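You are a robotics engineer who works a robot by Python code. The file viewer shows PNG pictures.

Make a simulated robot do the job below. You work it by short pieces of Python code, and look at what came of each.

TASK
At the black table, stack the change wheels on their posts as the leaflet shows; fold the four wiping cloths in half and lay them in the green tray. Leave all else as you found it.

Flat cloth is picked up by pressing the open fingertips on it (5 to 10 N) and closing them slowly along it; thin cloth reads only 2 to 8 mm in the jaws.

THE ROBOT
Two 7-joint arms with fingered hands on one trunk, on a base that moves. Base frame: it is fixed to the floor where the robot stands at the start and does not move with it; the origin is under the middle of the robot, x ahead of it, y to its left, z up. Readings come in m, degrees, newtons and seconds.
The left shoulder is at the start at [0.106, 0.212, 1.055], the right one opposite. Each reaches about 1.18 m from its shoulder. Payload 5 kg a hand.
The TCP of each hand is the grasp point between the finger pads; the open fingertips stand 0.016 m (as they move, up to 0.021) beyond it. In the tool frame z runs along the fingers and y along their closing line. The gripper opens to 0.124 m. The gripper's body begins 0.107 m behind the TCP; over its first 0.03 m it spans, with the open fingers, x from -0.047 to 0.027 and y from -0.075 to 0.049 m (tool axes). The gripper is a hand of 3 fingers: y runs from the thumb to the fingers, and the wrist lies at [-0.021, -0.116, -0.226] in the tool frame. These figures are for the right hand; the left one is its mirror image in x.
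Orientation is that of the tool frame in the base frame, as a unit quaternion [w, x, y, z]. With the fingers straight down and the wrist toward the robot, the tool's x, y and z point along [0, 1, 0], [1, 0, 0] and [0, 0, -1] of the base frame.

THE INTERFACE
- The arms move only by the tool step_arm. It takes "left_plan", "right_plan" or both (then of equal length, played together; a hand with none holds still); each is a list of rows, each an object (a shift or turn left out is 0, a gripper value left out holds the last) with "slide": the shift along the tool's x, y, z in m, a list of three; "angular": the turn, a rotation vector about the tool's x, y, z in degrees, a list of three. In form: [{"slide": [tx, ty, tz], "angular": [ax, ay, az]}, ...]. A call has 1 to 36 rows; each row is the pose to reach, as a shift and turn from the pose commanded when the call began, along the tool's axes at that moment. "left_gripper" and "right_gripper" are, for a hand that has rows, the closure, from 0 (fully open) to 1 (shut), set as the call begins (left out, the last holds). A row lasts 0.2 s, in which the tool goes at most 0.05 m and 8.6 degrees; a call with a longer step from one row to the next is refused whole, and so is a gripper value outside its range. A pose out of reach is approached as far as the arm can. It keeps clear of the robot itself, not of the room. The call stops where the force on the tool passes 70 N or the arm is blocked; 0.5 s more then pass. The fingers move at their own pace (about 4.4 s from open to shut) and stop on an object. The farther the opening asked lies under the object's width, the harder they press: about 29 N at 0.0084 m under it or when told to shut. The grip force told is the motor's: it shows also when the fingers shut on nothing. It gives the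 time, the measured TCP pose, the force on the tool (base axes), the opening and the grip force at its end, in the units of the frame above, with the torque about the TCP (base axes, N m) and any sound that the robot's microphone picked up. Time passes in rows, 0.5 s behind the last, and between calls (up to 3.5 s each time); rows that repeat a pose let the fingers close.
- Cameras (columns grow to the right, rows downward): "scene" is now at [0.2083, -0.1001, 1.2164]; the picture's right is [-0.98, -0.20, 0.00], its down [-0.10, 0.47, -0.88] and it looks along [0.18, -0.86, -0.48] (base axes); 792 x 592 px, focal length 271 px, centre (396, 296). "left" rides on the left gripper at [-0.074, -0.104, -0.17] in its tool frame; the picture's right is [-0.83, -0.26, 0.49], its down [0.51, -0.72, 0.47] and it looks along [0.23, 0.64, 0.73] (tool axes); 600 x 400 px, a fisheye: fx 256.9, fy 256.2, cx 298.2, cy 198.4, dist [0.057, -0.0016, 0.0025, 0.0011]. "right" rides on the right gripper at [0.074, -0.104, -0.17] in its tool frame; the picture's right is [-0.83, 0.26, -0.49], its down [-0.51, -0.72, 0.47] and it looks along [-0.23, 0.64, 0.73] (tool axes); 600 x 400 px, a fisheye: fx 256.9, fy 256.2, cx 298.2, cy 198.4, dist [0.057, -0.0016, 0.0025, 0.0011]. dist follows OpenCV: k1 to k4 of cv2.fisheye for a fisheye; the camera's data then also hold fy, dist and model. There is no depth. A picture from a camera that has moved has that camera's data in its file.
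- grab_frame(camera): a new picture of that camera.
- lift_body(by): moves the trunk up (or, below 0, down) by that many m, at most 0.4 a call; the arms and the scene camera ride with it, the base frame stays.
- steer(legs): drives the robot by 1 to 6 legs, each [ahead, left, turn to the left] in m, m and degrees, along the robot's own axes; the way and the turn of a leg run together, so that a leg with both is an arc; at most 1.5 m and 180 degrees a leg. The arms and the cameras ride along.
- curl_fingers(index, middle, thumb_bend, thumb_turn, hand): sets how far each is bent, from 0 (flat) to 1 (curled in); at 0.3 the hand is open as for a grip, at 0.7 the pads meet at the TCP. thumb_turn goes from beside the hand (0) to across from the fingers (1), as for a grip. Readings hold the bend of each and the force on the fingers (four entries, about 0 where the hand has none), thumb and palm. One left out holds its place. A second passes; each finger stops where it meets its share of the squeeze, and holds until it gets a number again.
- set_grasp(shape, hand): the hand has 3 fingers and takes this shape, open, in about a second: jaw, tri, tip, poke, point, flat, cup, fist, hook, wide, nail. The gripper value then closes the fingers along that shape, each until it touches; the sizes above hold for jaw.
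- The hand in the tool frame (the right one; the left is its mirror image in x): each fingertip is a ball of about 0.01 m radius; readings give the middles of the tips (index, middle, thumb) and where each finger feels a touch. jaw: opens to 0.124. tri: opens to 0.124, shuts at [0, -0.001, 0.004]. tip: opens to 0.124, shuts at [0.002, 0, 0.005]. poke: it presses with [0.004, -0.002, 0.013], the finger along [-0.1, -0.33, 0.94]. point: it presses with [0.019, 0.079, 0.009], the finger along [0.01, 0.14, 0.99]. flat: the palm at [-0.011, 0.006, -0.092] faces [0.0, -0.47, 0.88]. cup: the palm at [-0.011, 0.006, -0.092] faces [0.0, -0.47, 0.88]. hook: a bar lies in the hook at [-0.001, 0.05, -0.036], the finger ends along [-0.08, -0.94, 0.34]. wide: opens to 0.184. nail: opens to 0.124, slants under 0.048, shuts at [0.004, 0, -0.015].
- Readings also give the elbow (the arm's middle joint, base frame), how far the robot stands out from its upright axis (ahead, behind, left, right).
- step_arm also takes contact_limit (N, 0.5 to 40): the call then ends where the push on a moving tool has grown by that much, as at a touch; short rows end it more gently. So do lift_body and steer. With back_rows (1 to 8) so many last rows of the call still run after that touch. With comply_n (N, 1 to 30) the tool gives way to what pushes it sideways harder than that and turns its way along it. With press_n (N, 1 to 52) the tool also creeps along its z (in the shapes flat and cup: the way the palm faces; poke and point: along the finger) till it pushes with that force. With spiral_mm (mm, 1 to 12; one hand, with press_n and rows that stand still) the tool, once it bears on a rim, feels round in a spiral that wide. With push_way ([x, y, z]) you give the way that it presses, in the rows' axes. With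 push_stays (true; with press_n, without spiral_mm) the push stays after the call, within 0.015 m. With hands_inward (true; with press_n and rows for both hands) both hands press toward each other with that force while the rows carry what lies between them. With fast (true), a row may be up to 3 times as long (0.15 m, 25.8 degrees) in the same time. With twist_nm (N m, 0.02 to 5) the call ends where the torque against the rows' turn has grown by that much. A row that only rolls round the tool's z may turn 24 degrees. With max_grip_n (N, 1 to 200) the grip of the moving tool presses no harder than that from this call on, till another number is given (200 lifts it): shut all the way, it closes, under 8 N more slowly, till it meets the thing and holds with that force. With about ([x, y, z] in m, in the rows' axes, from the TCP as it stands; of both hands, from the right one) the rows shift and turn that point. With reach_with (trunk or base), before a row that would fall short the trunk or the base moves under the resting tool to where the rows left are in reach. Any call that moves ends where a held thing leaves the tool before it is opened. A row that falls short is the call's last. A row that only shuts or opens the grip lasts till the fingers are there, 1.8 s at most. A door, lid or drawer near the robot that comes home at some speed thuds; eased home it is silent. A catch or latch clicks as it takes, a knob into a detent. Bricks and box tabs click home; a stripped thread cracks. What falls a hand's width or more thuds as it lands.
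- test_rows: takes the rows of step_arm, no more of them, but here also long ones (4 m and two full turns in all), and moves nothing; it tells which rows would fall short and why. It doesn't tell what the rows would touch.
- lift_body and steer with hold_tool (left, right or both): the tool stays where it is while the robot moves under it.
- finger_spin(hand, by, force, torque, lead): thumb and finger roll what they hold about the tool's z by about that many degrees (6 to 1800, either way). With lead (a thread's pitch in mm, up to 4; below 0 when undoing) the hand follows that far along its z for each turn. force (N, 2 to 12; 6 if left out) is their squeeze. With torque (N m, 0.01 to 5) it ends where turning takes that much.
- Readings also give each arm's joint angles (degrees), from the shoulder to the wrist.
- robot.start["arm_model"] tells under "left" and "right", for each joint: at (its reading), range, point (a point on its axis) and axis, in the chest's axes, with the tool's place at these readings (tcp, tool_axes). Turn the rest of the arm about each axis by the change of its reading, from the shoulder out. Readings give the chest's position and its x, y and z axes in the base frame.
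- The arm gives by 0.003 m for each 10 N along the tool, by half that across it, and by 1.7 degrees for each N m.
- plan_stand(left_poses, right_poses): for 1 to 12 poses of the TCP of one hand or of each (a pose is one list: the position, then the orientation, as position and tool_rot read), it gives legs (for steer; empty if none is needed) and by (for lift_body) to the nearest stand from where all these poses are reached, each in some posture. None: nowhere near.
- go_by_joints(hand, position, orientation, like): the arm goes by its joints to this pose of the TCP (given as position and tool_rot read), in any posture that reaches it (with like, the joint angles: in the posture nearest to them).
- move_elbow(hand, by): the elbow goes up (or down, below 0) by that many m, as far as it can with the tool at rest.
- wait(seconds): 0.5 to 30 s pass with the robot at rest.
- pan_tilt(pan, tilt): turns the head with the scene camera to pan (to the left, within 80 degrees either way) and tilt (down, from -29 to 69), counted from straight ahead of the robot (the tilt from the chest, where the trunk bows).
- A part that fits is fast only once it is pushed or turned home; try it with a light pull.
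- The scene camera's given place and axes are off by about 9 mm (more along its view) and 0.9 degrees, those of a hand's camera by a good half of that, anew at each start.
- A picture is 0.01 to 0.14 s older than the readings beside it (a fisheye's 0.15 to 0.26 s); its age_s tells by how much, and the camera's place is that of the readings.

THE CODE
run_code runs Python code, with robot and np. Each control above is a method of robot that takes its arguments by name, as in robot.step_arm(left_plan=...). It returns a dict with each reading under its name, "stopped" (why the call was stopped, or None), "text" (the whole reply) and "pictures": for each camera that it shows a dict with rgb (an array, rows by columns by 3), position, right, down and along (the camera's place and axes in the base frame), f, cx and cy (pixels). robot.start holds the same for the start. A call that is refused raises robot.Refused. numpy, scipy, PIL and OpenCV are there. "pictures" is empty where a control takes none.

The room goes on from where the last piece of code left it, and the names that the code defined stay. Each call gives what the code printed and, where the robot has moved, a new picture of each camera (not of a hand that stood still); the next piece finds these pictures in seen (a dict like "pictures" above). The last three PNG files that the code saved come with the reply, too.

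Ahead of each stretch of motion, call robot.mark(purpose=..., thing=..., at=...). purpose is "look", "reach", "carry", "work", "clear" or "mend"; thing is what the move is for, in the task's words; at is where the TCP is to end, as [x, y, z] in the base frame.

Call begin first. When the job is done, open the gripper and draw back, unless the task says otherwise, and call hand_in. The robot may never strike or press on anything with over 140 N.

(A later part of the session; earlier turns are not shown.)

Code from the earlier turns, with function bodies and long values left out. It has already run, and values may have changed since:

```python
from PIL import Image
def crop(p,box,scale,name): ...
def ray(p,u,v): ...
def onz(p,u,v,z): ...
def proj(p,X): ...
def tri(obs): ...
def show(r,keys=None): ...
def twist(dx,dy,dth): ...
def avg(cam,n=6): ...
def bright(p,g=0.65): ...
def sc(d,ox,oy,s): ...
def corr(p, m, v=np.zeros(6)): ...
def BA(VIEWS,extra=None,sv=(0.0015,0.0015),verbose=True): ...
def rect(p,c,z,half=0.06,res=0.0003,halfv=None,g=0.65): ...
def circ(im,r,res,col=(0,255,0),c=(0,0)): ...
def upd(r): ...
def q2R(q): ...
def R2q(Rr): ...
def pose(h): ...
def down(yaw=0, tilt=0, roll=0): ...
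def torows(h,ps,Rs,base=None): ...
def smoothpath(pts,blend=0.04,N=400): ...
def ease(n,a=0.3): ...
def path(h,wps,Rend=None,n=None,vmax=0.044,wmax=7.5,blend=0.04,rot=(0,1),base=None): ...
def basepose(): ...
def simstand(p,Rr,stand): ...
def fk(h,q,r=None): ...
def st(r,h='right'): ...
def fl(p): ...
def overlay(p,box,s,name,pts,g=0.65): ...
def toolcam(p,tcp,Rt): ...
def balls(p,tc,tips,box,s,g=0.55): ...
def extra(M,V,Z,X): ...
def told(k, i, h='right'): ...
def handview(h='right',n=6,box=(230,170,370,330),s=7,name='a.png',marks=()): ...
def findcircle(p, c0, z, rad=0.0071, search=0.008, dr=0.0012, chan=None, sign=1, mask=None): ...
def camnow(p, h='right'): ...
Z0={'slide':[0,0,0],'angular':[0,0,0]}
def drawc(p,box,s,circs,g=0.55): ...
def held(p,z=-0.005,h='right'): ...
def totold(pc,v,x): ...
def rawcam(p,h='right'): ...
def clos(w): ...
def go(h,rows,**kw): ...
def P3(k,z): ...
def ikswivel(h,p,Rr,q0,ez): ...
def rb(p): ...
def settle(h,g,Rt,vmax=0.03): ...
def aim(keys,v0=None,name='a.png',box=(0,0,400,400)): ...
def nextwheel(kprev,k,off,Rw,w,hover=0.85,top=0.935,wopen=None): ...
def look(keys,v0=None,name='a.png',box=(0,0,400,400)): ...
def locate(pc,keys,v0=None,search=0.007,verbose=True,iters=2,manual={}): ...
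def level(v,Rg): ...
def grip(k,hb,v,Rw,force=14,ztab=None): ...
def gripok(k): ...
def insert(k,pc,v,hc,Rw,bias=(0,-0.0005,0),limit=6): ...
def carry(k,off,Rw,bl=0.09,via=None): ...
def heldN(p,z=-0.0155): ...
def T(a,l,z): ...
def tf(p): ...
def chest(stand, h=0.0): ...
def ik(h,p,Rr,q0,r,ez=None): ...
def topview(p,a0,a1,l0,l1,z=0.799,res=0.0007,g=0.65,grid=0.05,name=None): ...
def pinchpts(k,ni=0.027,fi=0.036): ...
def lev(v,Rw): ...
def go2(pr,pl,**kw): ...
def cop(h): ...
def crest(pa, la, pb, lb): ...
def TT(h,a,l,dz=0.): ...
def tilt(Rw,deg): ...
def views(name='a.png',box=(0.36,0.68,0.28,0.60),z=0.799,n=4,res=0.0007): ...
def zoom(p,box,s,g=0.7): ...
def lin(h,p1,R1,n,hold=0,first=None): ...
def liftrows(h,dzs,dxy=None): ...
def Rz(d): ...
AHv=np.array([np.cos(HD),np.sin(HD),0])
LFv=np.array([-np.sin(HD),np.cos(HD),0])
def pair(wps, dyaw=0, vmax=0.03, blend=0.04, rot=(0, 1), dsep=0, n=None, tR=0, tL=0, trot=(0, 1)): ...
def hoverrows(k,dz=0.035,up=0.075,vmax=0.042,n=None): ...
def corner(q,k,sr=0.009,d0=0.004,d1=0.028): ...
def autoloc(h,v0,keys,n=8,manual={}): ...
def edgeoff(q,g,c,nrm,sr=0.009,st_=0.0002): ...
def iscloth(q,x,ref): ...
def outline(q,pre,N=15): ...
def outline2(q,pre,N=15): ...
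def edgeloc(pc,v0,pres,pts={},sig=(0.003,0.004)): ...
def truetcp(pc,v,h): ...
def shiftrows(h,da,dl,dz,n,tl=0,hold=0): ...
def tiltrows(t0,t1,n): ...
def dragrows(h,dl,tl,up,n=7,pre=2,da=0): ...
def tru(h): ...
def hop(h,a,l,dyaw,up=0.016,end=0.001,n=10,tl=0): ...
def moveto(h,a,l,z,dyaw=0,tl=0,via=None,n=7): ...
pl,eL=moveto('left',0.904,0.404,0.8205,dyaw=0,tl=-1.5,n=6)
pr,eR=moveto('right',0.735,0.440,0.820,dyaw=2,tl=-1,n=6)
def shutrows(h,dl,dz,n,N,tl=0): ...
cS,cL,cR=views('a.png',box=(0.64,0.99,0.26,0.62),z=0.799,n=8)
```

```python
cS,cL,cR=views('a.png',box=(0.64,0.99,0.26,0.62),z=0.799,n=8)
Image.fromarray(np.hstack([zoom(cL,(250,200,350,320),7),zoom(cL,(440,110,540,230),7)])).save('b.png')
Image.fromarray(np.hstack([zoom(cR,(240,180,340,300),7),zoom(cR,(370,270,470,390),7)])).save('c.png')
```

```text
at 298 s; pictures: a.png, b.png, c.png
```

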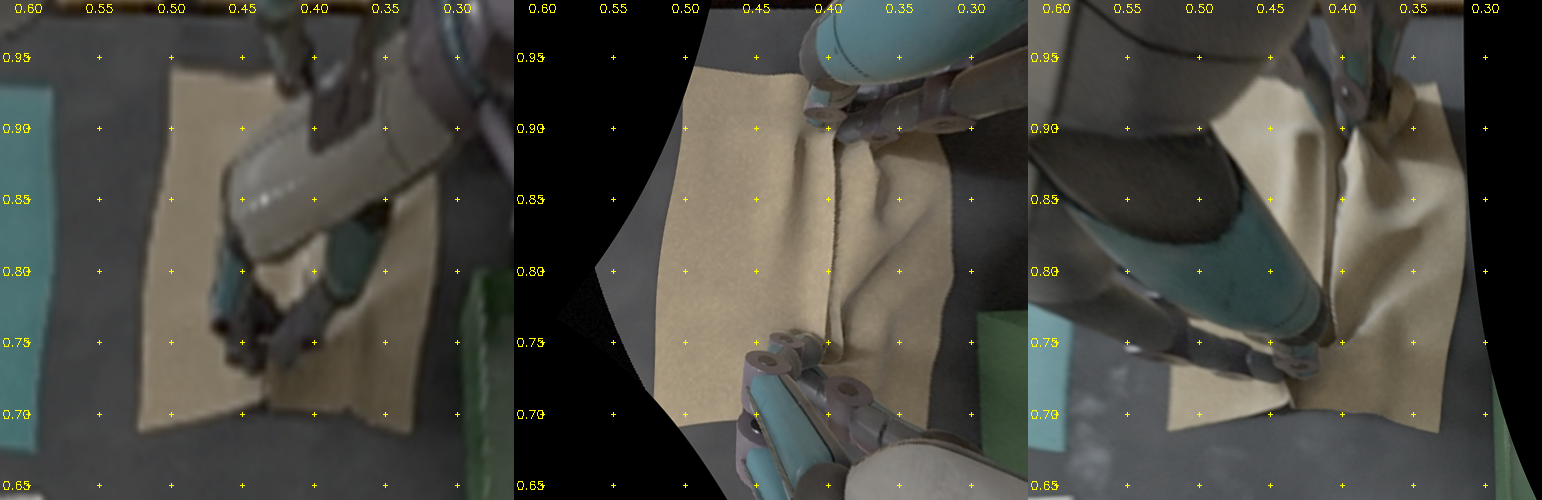

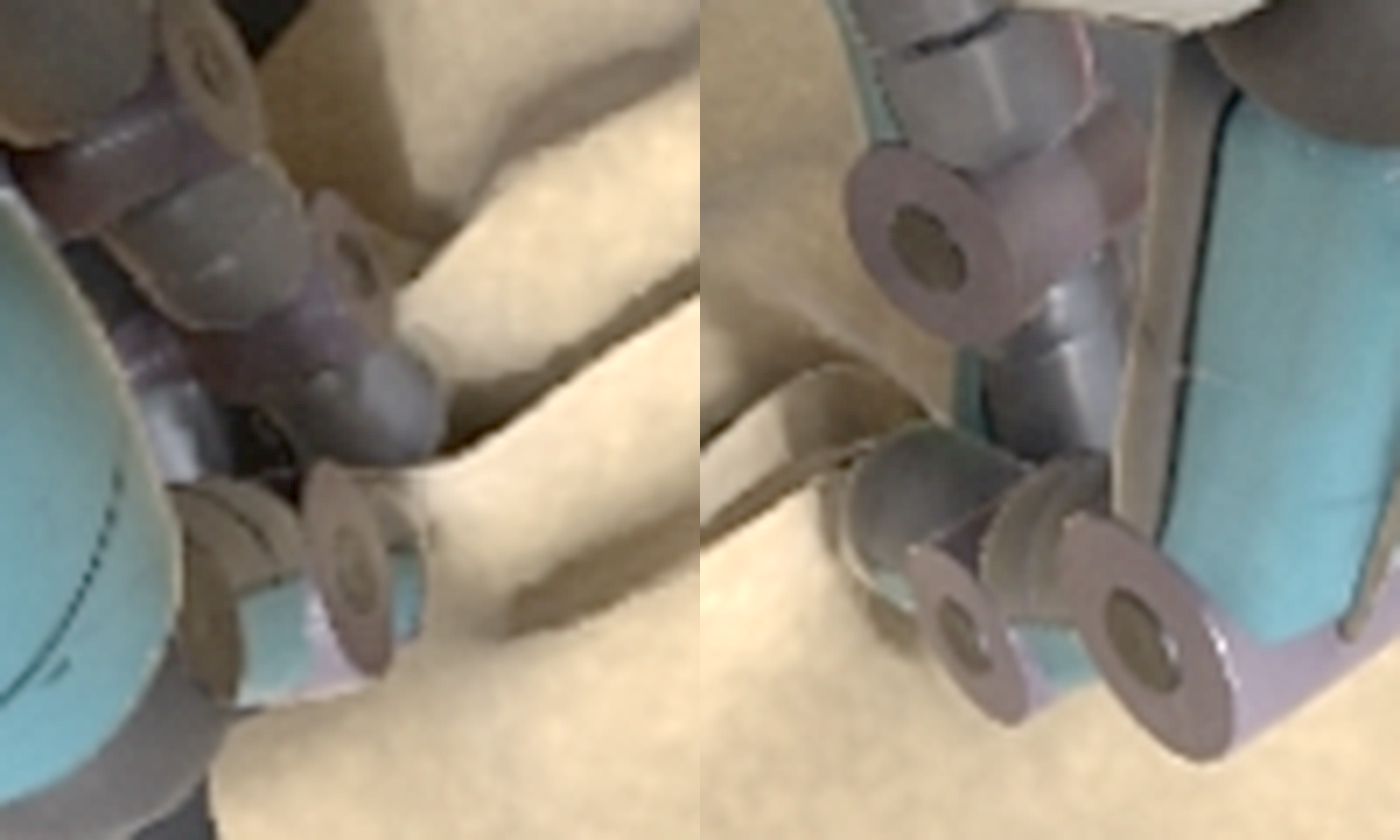

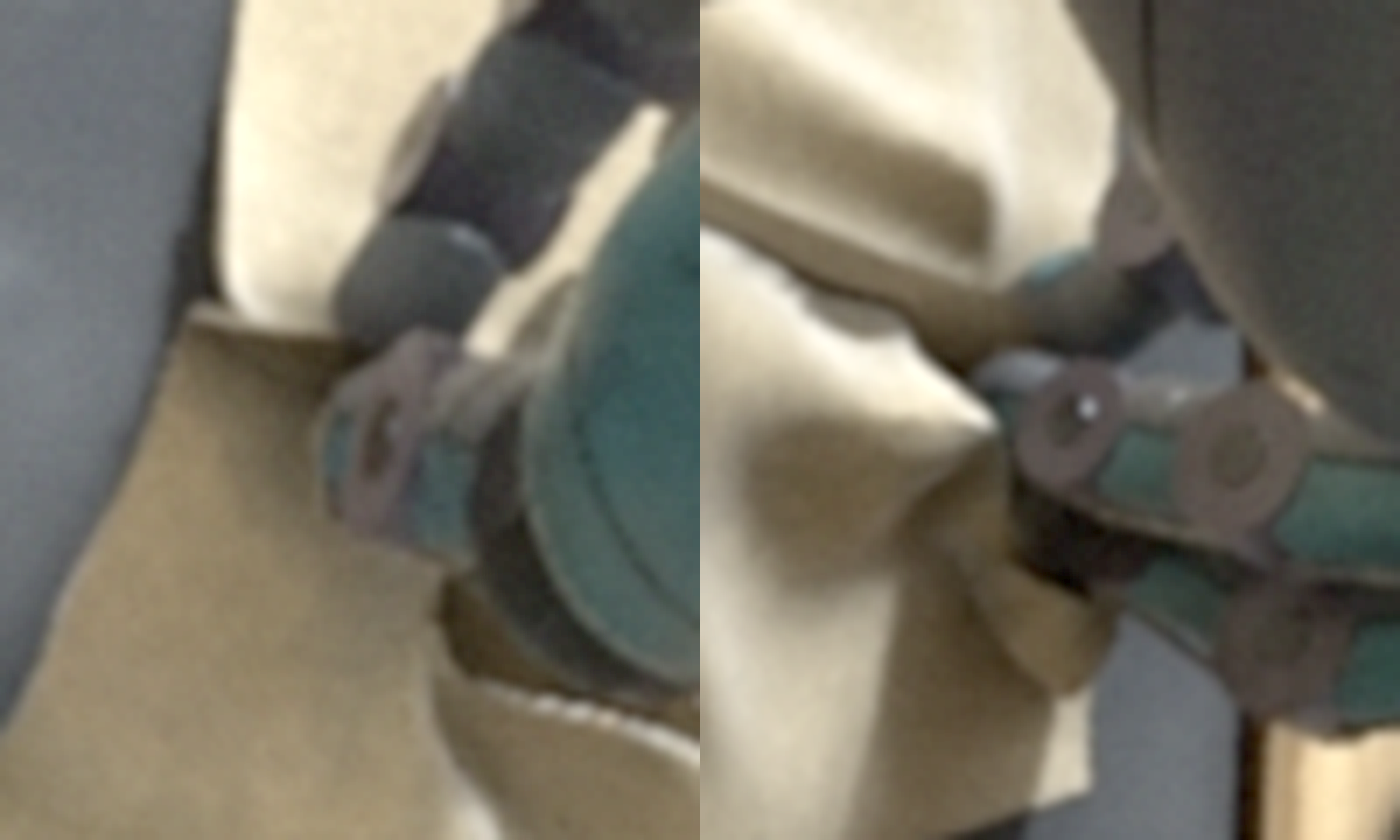

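```python
dz=[0.003,0.008,0.015,0.023,0.031,0.037,0.04]
robot.mark(purpose='work',thing='fold the tan wiping cloth',at=[float(v) for v in pose('right')[0]+[0,0,0.04]])
r=go2(liftrows('right',dz),liftrows('left',dz))
cS,cL,cR=views('a.png',box=(0.64,0.99,0.26,0.62),z=0.799,n=4)
Image.fromarray(zoom(cL,(200,100,560,400),4)).save('b.png')
Image.fromarray(zoom(cR,(200,160,500,400),5)).save('c.png')
```

```text
t 300.1 stopped None | pos [0.4102, -0.9773, 0.8484] F [-0.3, 0.5, -0.1] T [-0.13, -0.01, -0.07] w 0.0027 g 28.8
   tips [[0.0089, 0.0257, 0.0041], [-0.0146, -0.0019, 0.0003], [0.0007, 0.011, -0.003]] ff [0.0, 0.0, 0.0, 0.0, 0.0, 0.1] q [61.8, 18.4, -58.2, 72.5, 80.5, -73.0, -59.7] elbow [0.0428, -0.6491, 1.0799]
t 300.1 stopped None | pos [0.4255, -1.1462, 0.8519] F [-0.2, -0.4, 0.2] T [0.11, -0.07, -0.05] w 0.0 g 29.0
   tips [[-0.009, 0.0009, 0.0044], [0.013, 0.0002, 0.0036], [-0.0003, -0.0168, 0.0019]] ff [0.0, 0.1, 0.1, 0.1, 0.1, 0.0] q [72.1, 12.6, -50.8, 35.7, 85.3, -71.6, -75.6] elbow [0.661, -0.7409, 1.15]
at 301 s; pictures: scene, right, left, a.png, b.png, c.png
```

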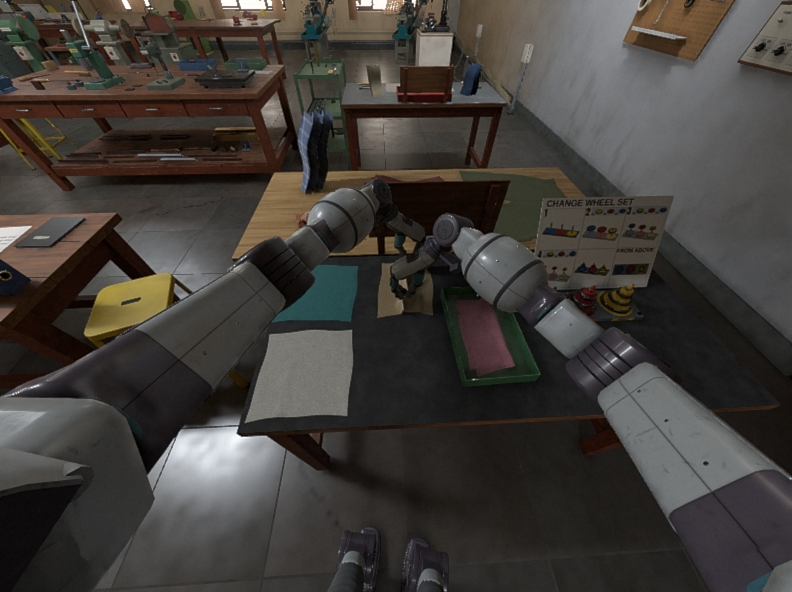

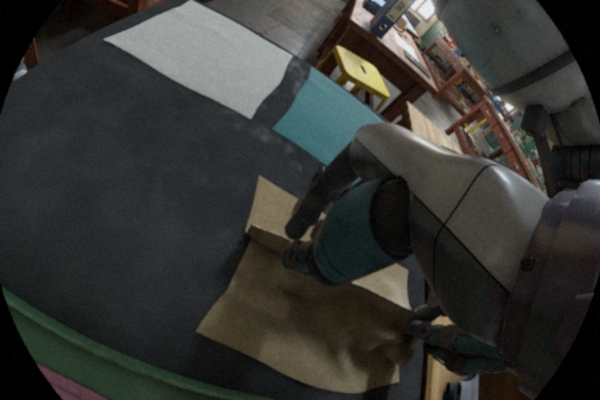

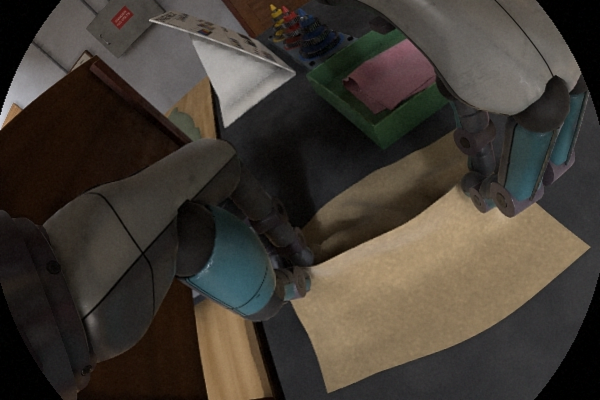

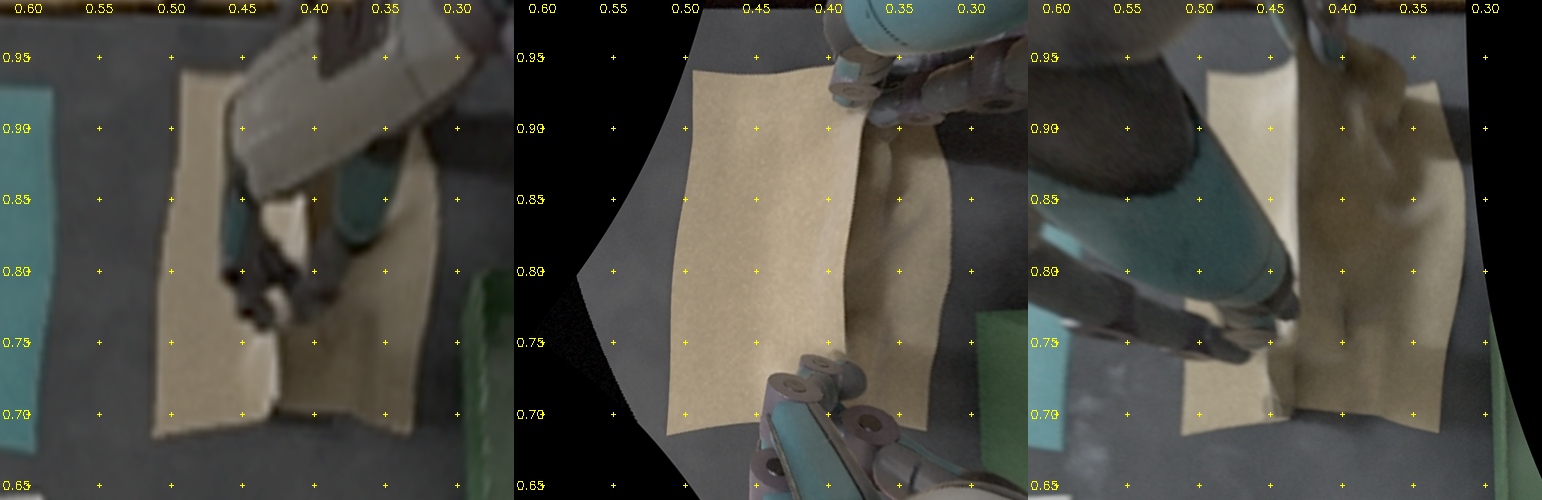

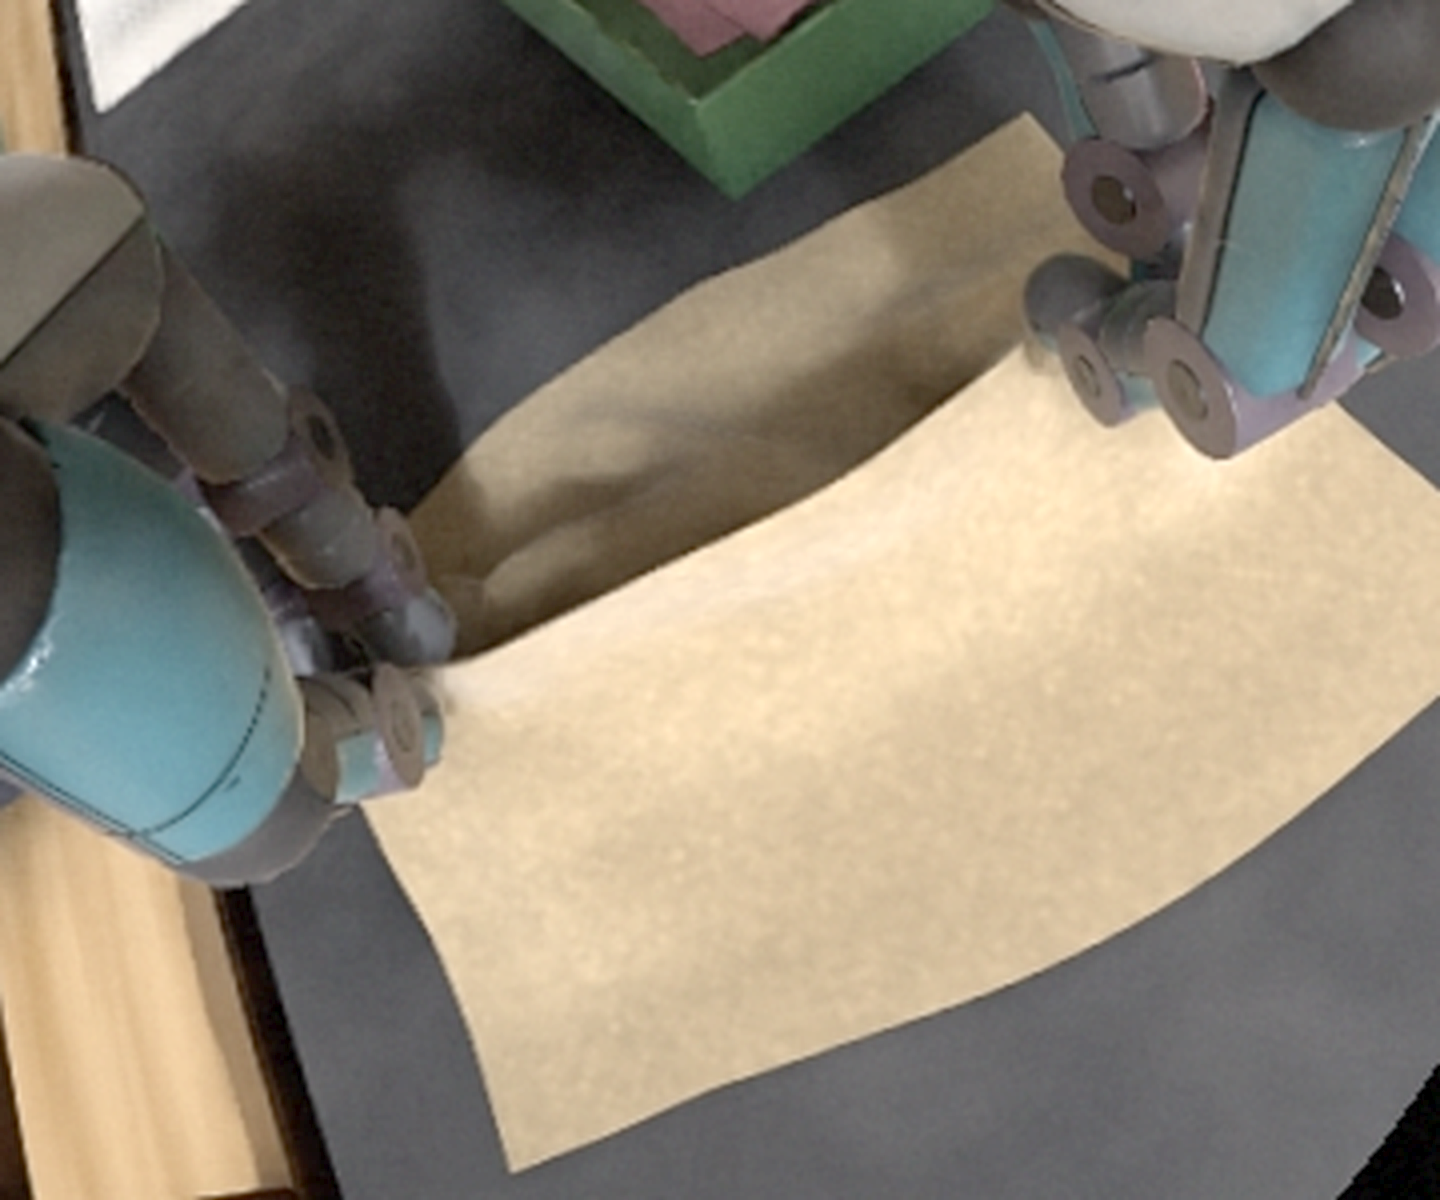

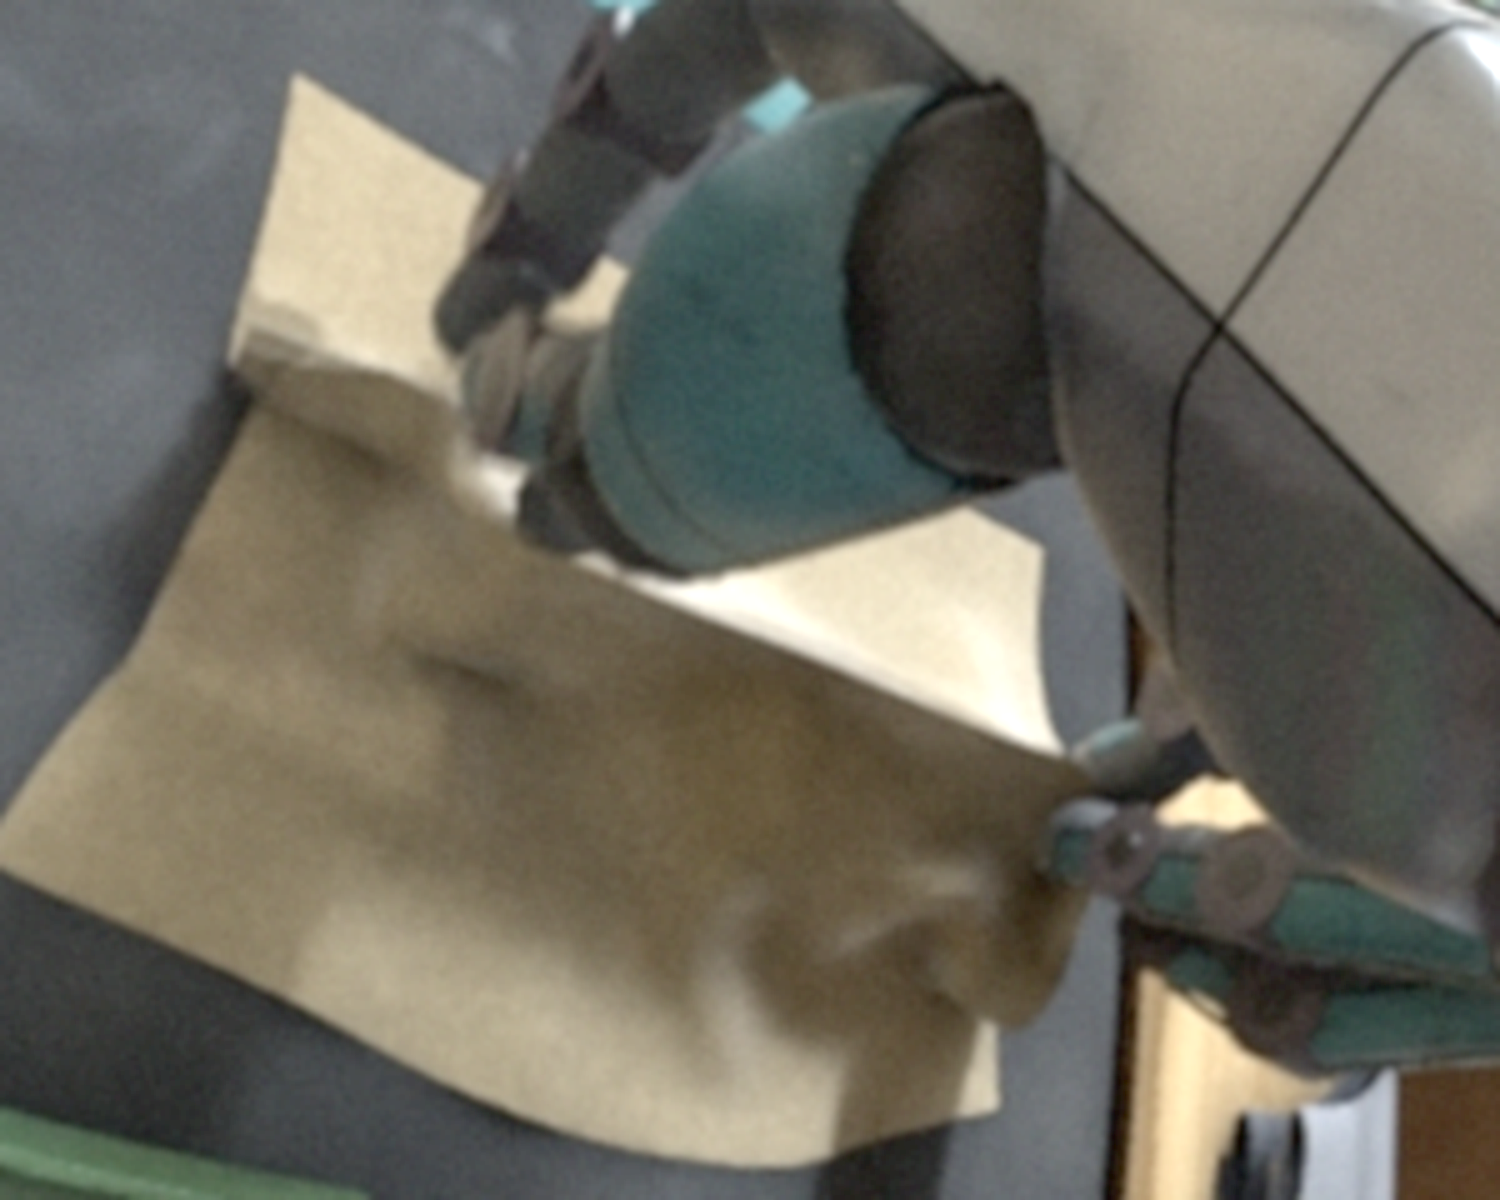

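```python
cS,cL,cR=views('a.png',box=(0.64,0.99,0.26,0.62),z=0.799,n=2)
Image.fromarray(zoom(cL,(200,100,600,400),4)).save('b.png')
Image.fromarray(zoom(cR,(180,160,500,400),5)).save('c.png')
print(tf(cL['position']),tf(cR['position']),tf(cS['position']))
```

```text
[0.83558313 0.49789806 1.02938774] [0.65528687 0.3182743  1.02549361] [0.17765334 0.48185148 1.50938051]
at 305 s; pictures: a.png, b.png, c.png
```

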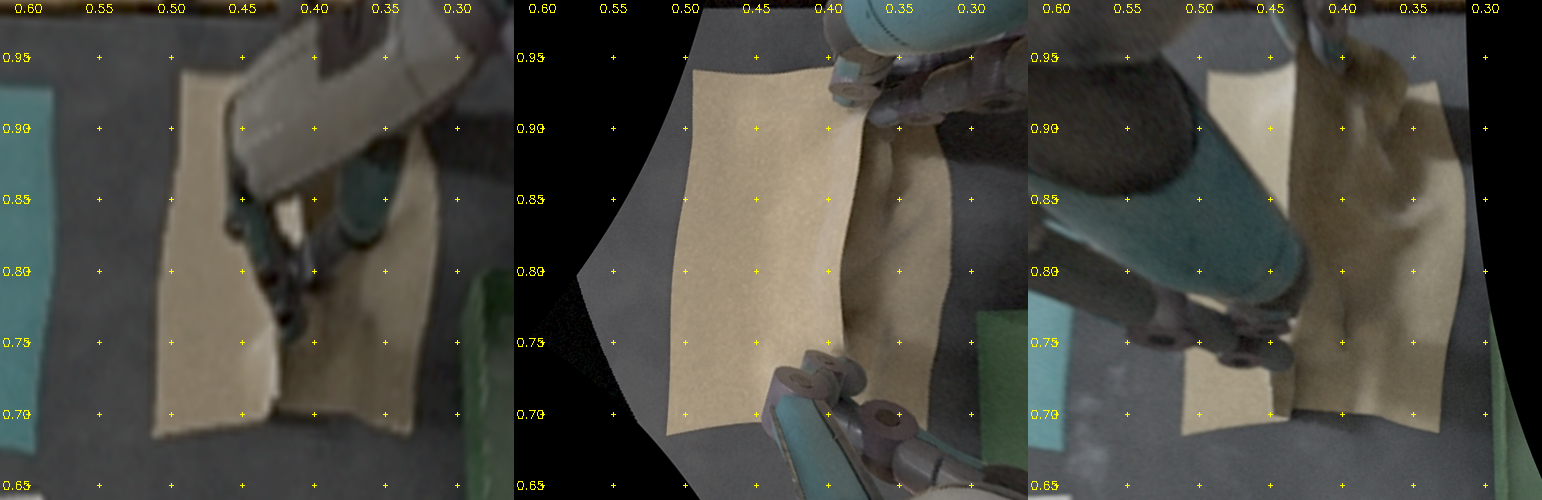

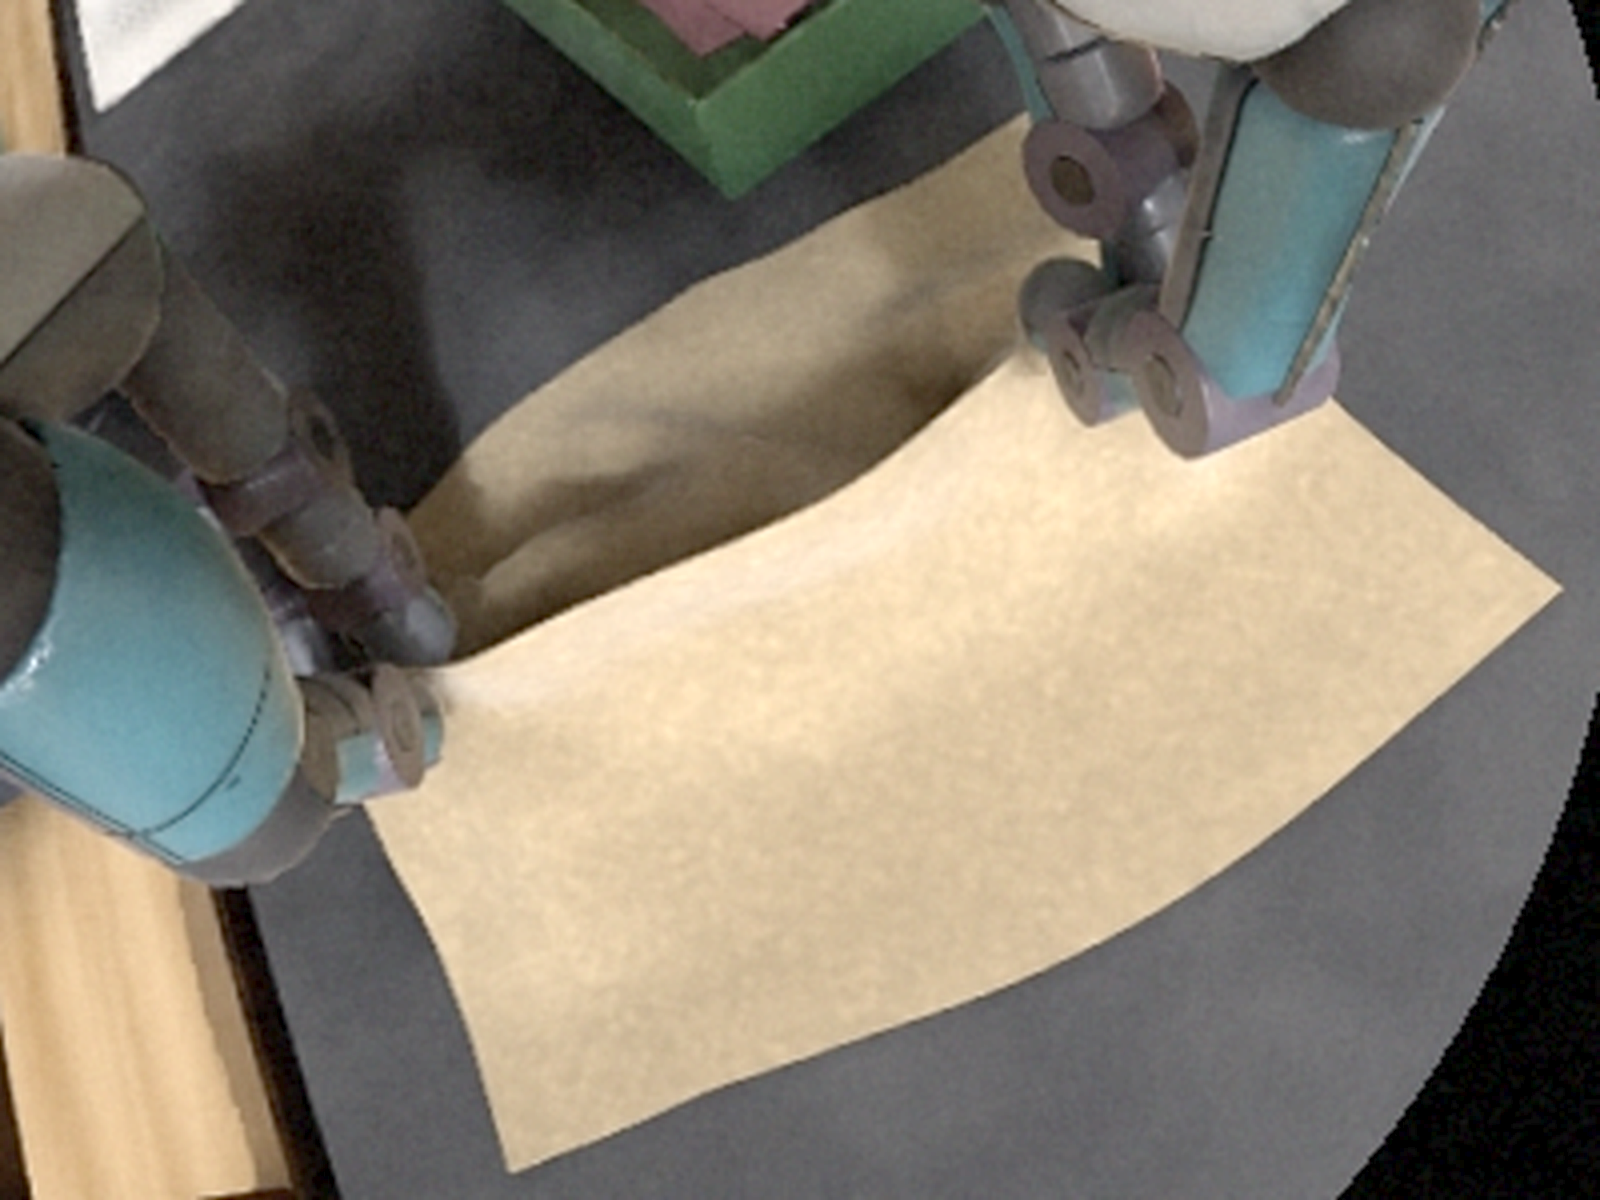

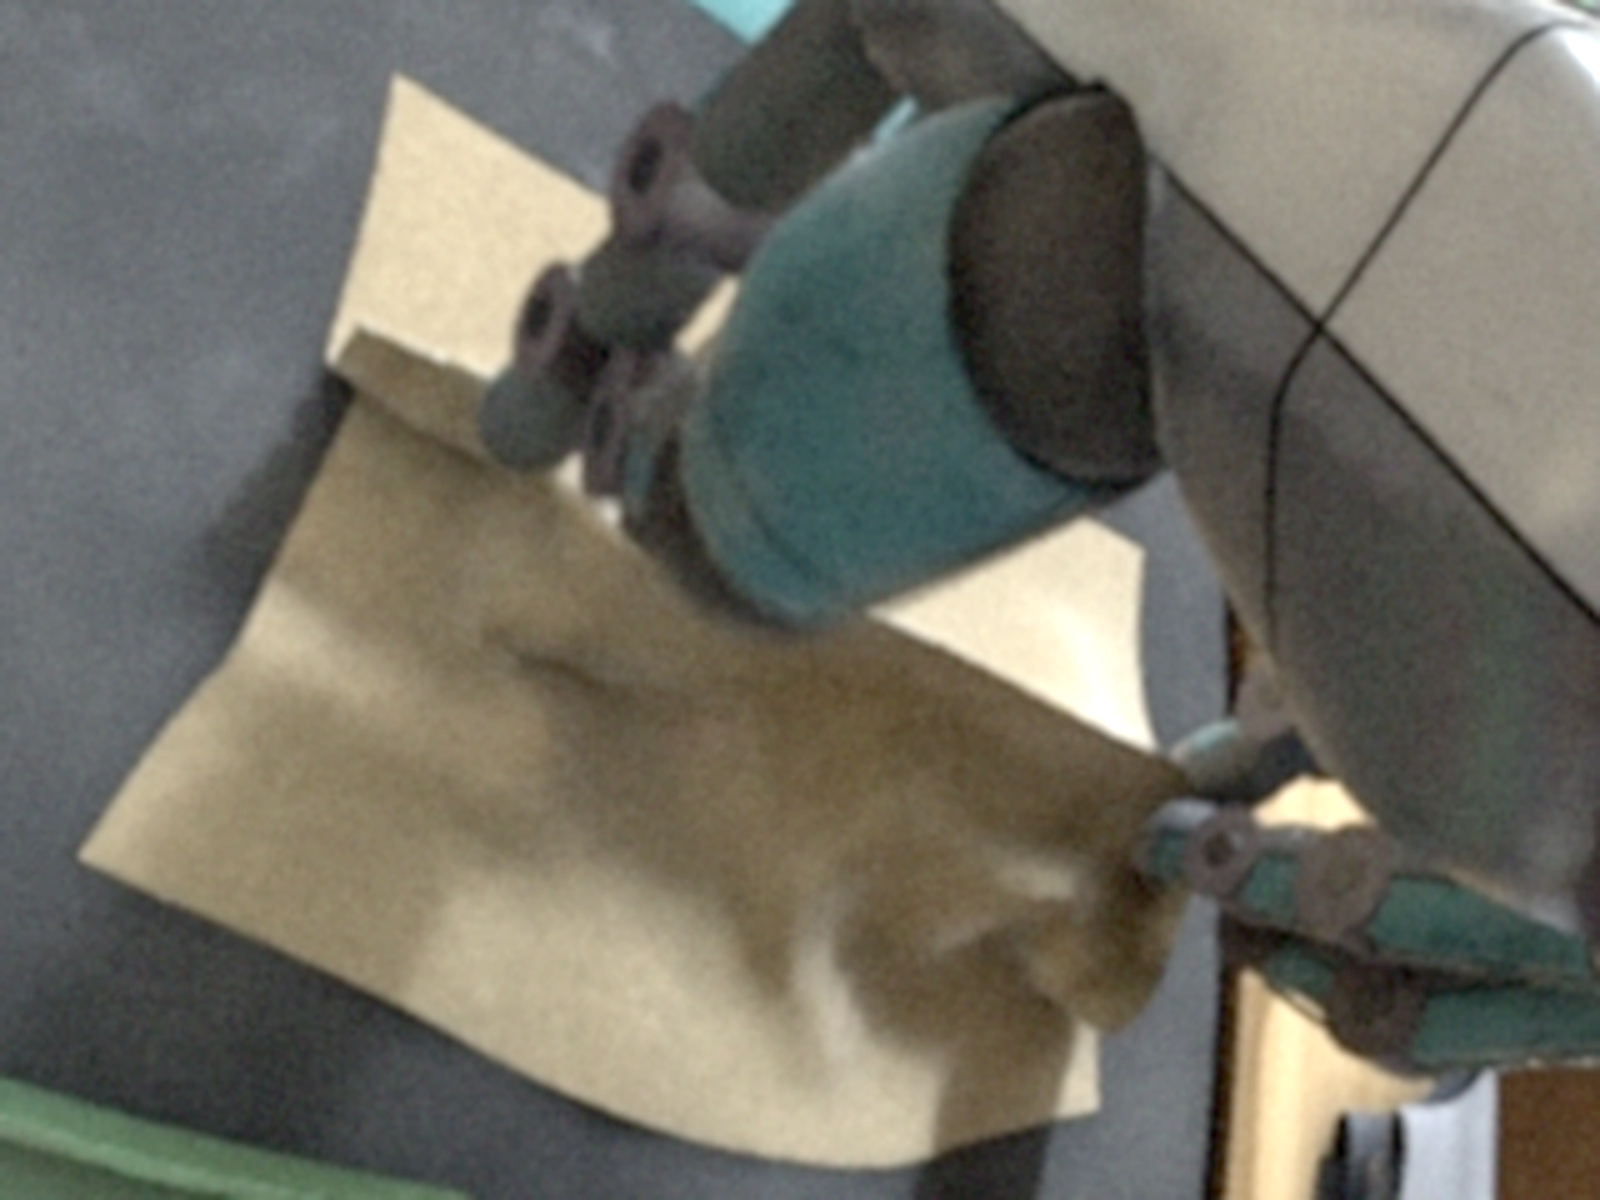

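```python
robot.mark(purpose='mend',thing='regrip the near end of the tan wiping cloth',at=[float(v) for v in pose('right')[0]-[0,0,0.032]])
p0,R0=pose('right'); t=tru('right'); d=(0.725-t[0])*AHv+(0.4175-t[1])*LFv; dz=0.8225-t[2]
ps=[p0+[0,0,0.002]]*1+[p0+d*k+[0,0,0.002] for k in (0.2,0.5,0.8,1)]+[p0+d+[0,0,dz*k] for k in ease(6)]
r=go('right',torows('right',ps,[R0]*len(ps)),right_gripper=clos(0.048)); st(r)
print(tru('right'),tru('left'))
cS,cL,cR=views('a.png',box=(0.64,0.99,0.26,0.62),z=0.799,n=3)
Image.fromarray(zoom(cL,(200,100,600,400),4)).save('b.png')
Image.fromarray(zoom(cR,(180,160,500,400),5)).save('c.png')
```

```text
t 308.1 stopped None | pos [0.4088, -0.9682, 0.8158] F [-0.4, 0.6, 0.3] T [-0.13, 0.0, -0.07] w 0.0484 g 0.1
   tips [[0.0078, 0.0333, 0.0046], [-0.0162, 0.0338, 0.0045], [0.001, -0.0351, 0.0032]] ff [0.1, 0.0, 0.0, 0.0, 0.0, 0.0] q [59.7, 18.2, -58.4, 71.5, 79.7, -71.4, -61.5] elbow [0.045, -0.639, 1.0657]
[0.72485749 0.41752654 0.82225579] [0.90407474 0.38972266 0.85477544]
at 309 s; pictures: scene, right, a.png, b.png, c.png
```

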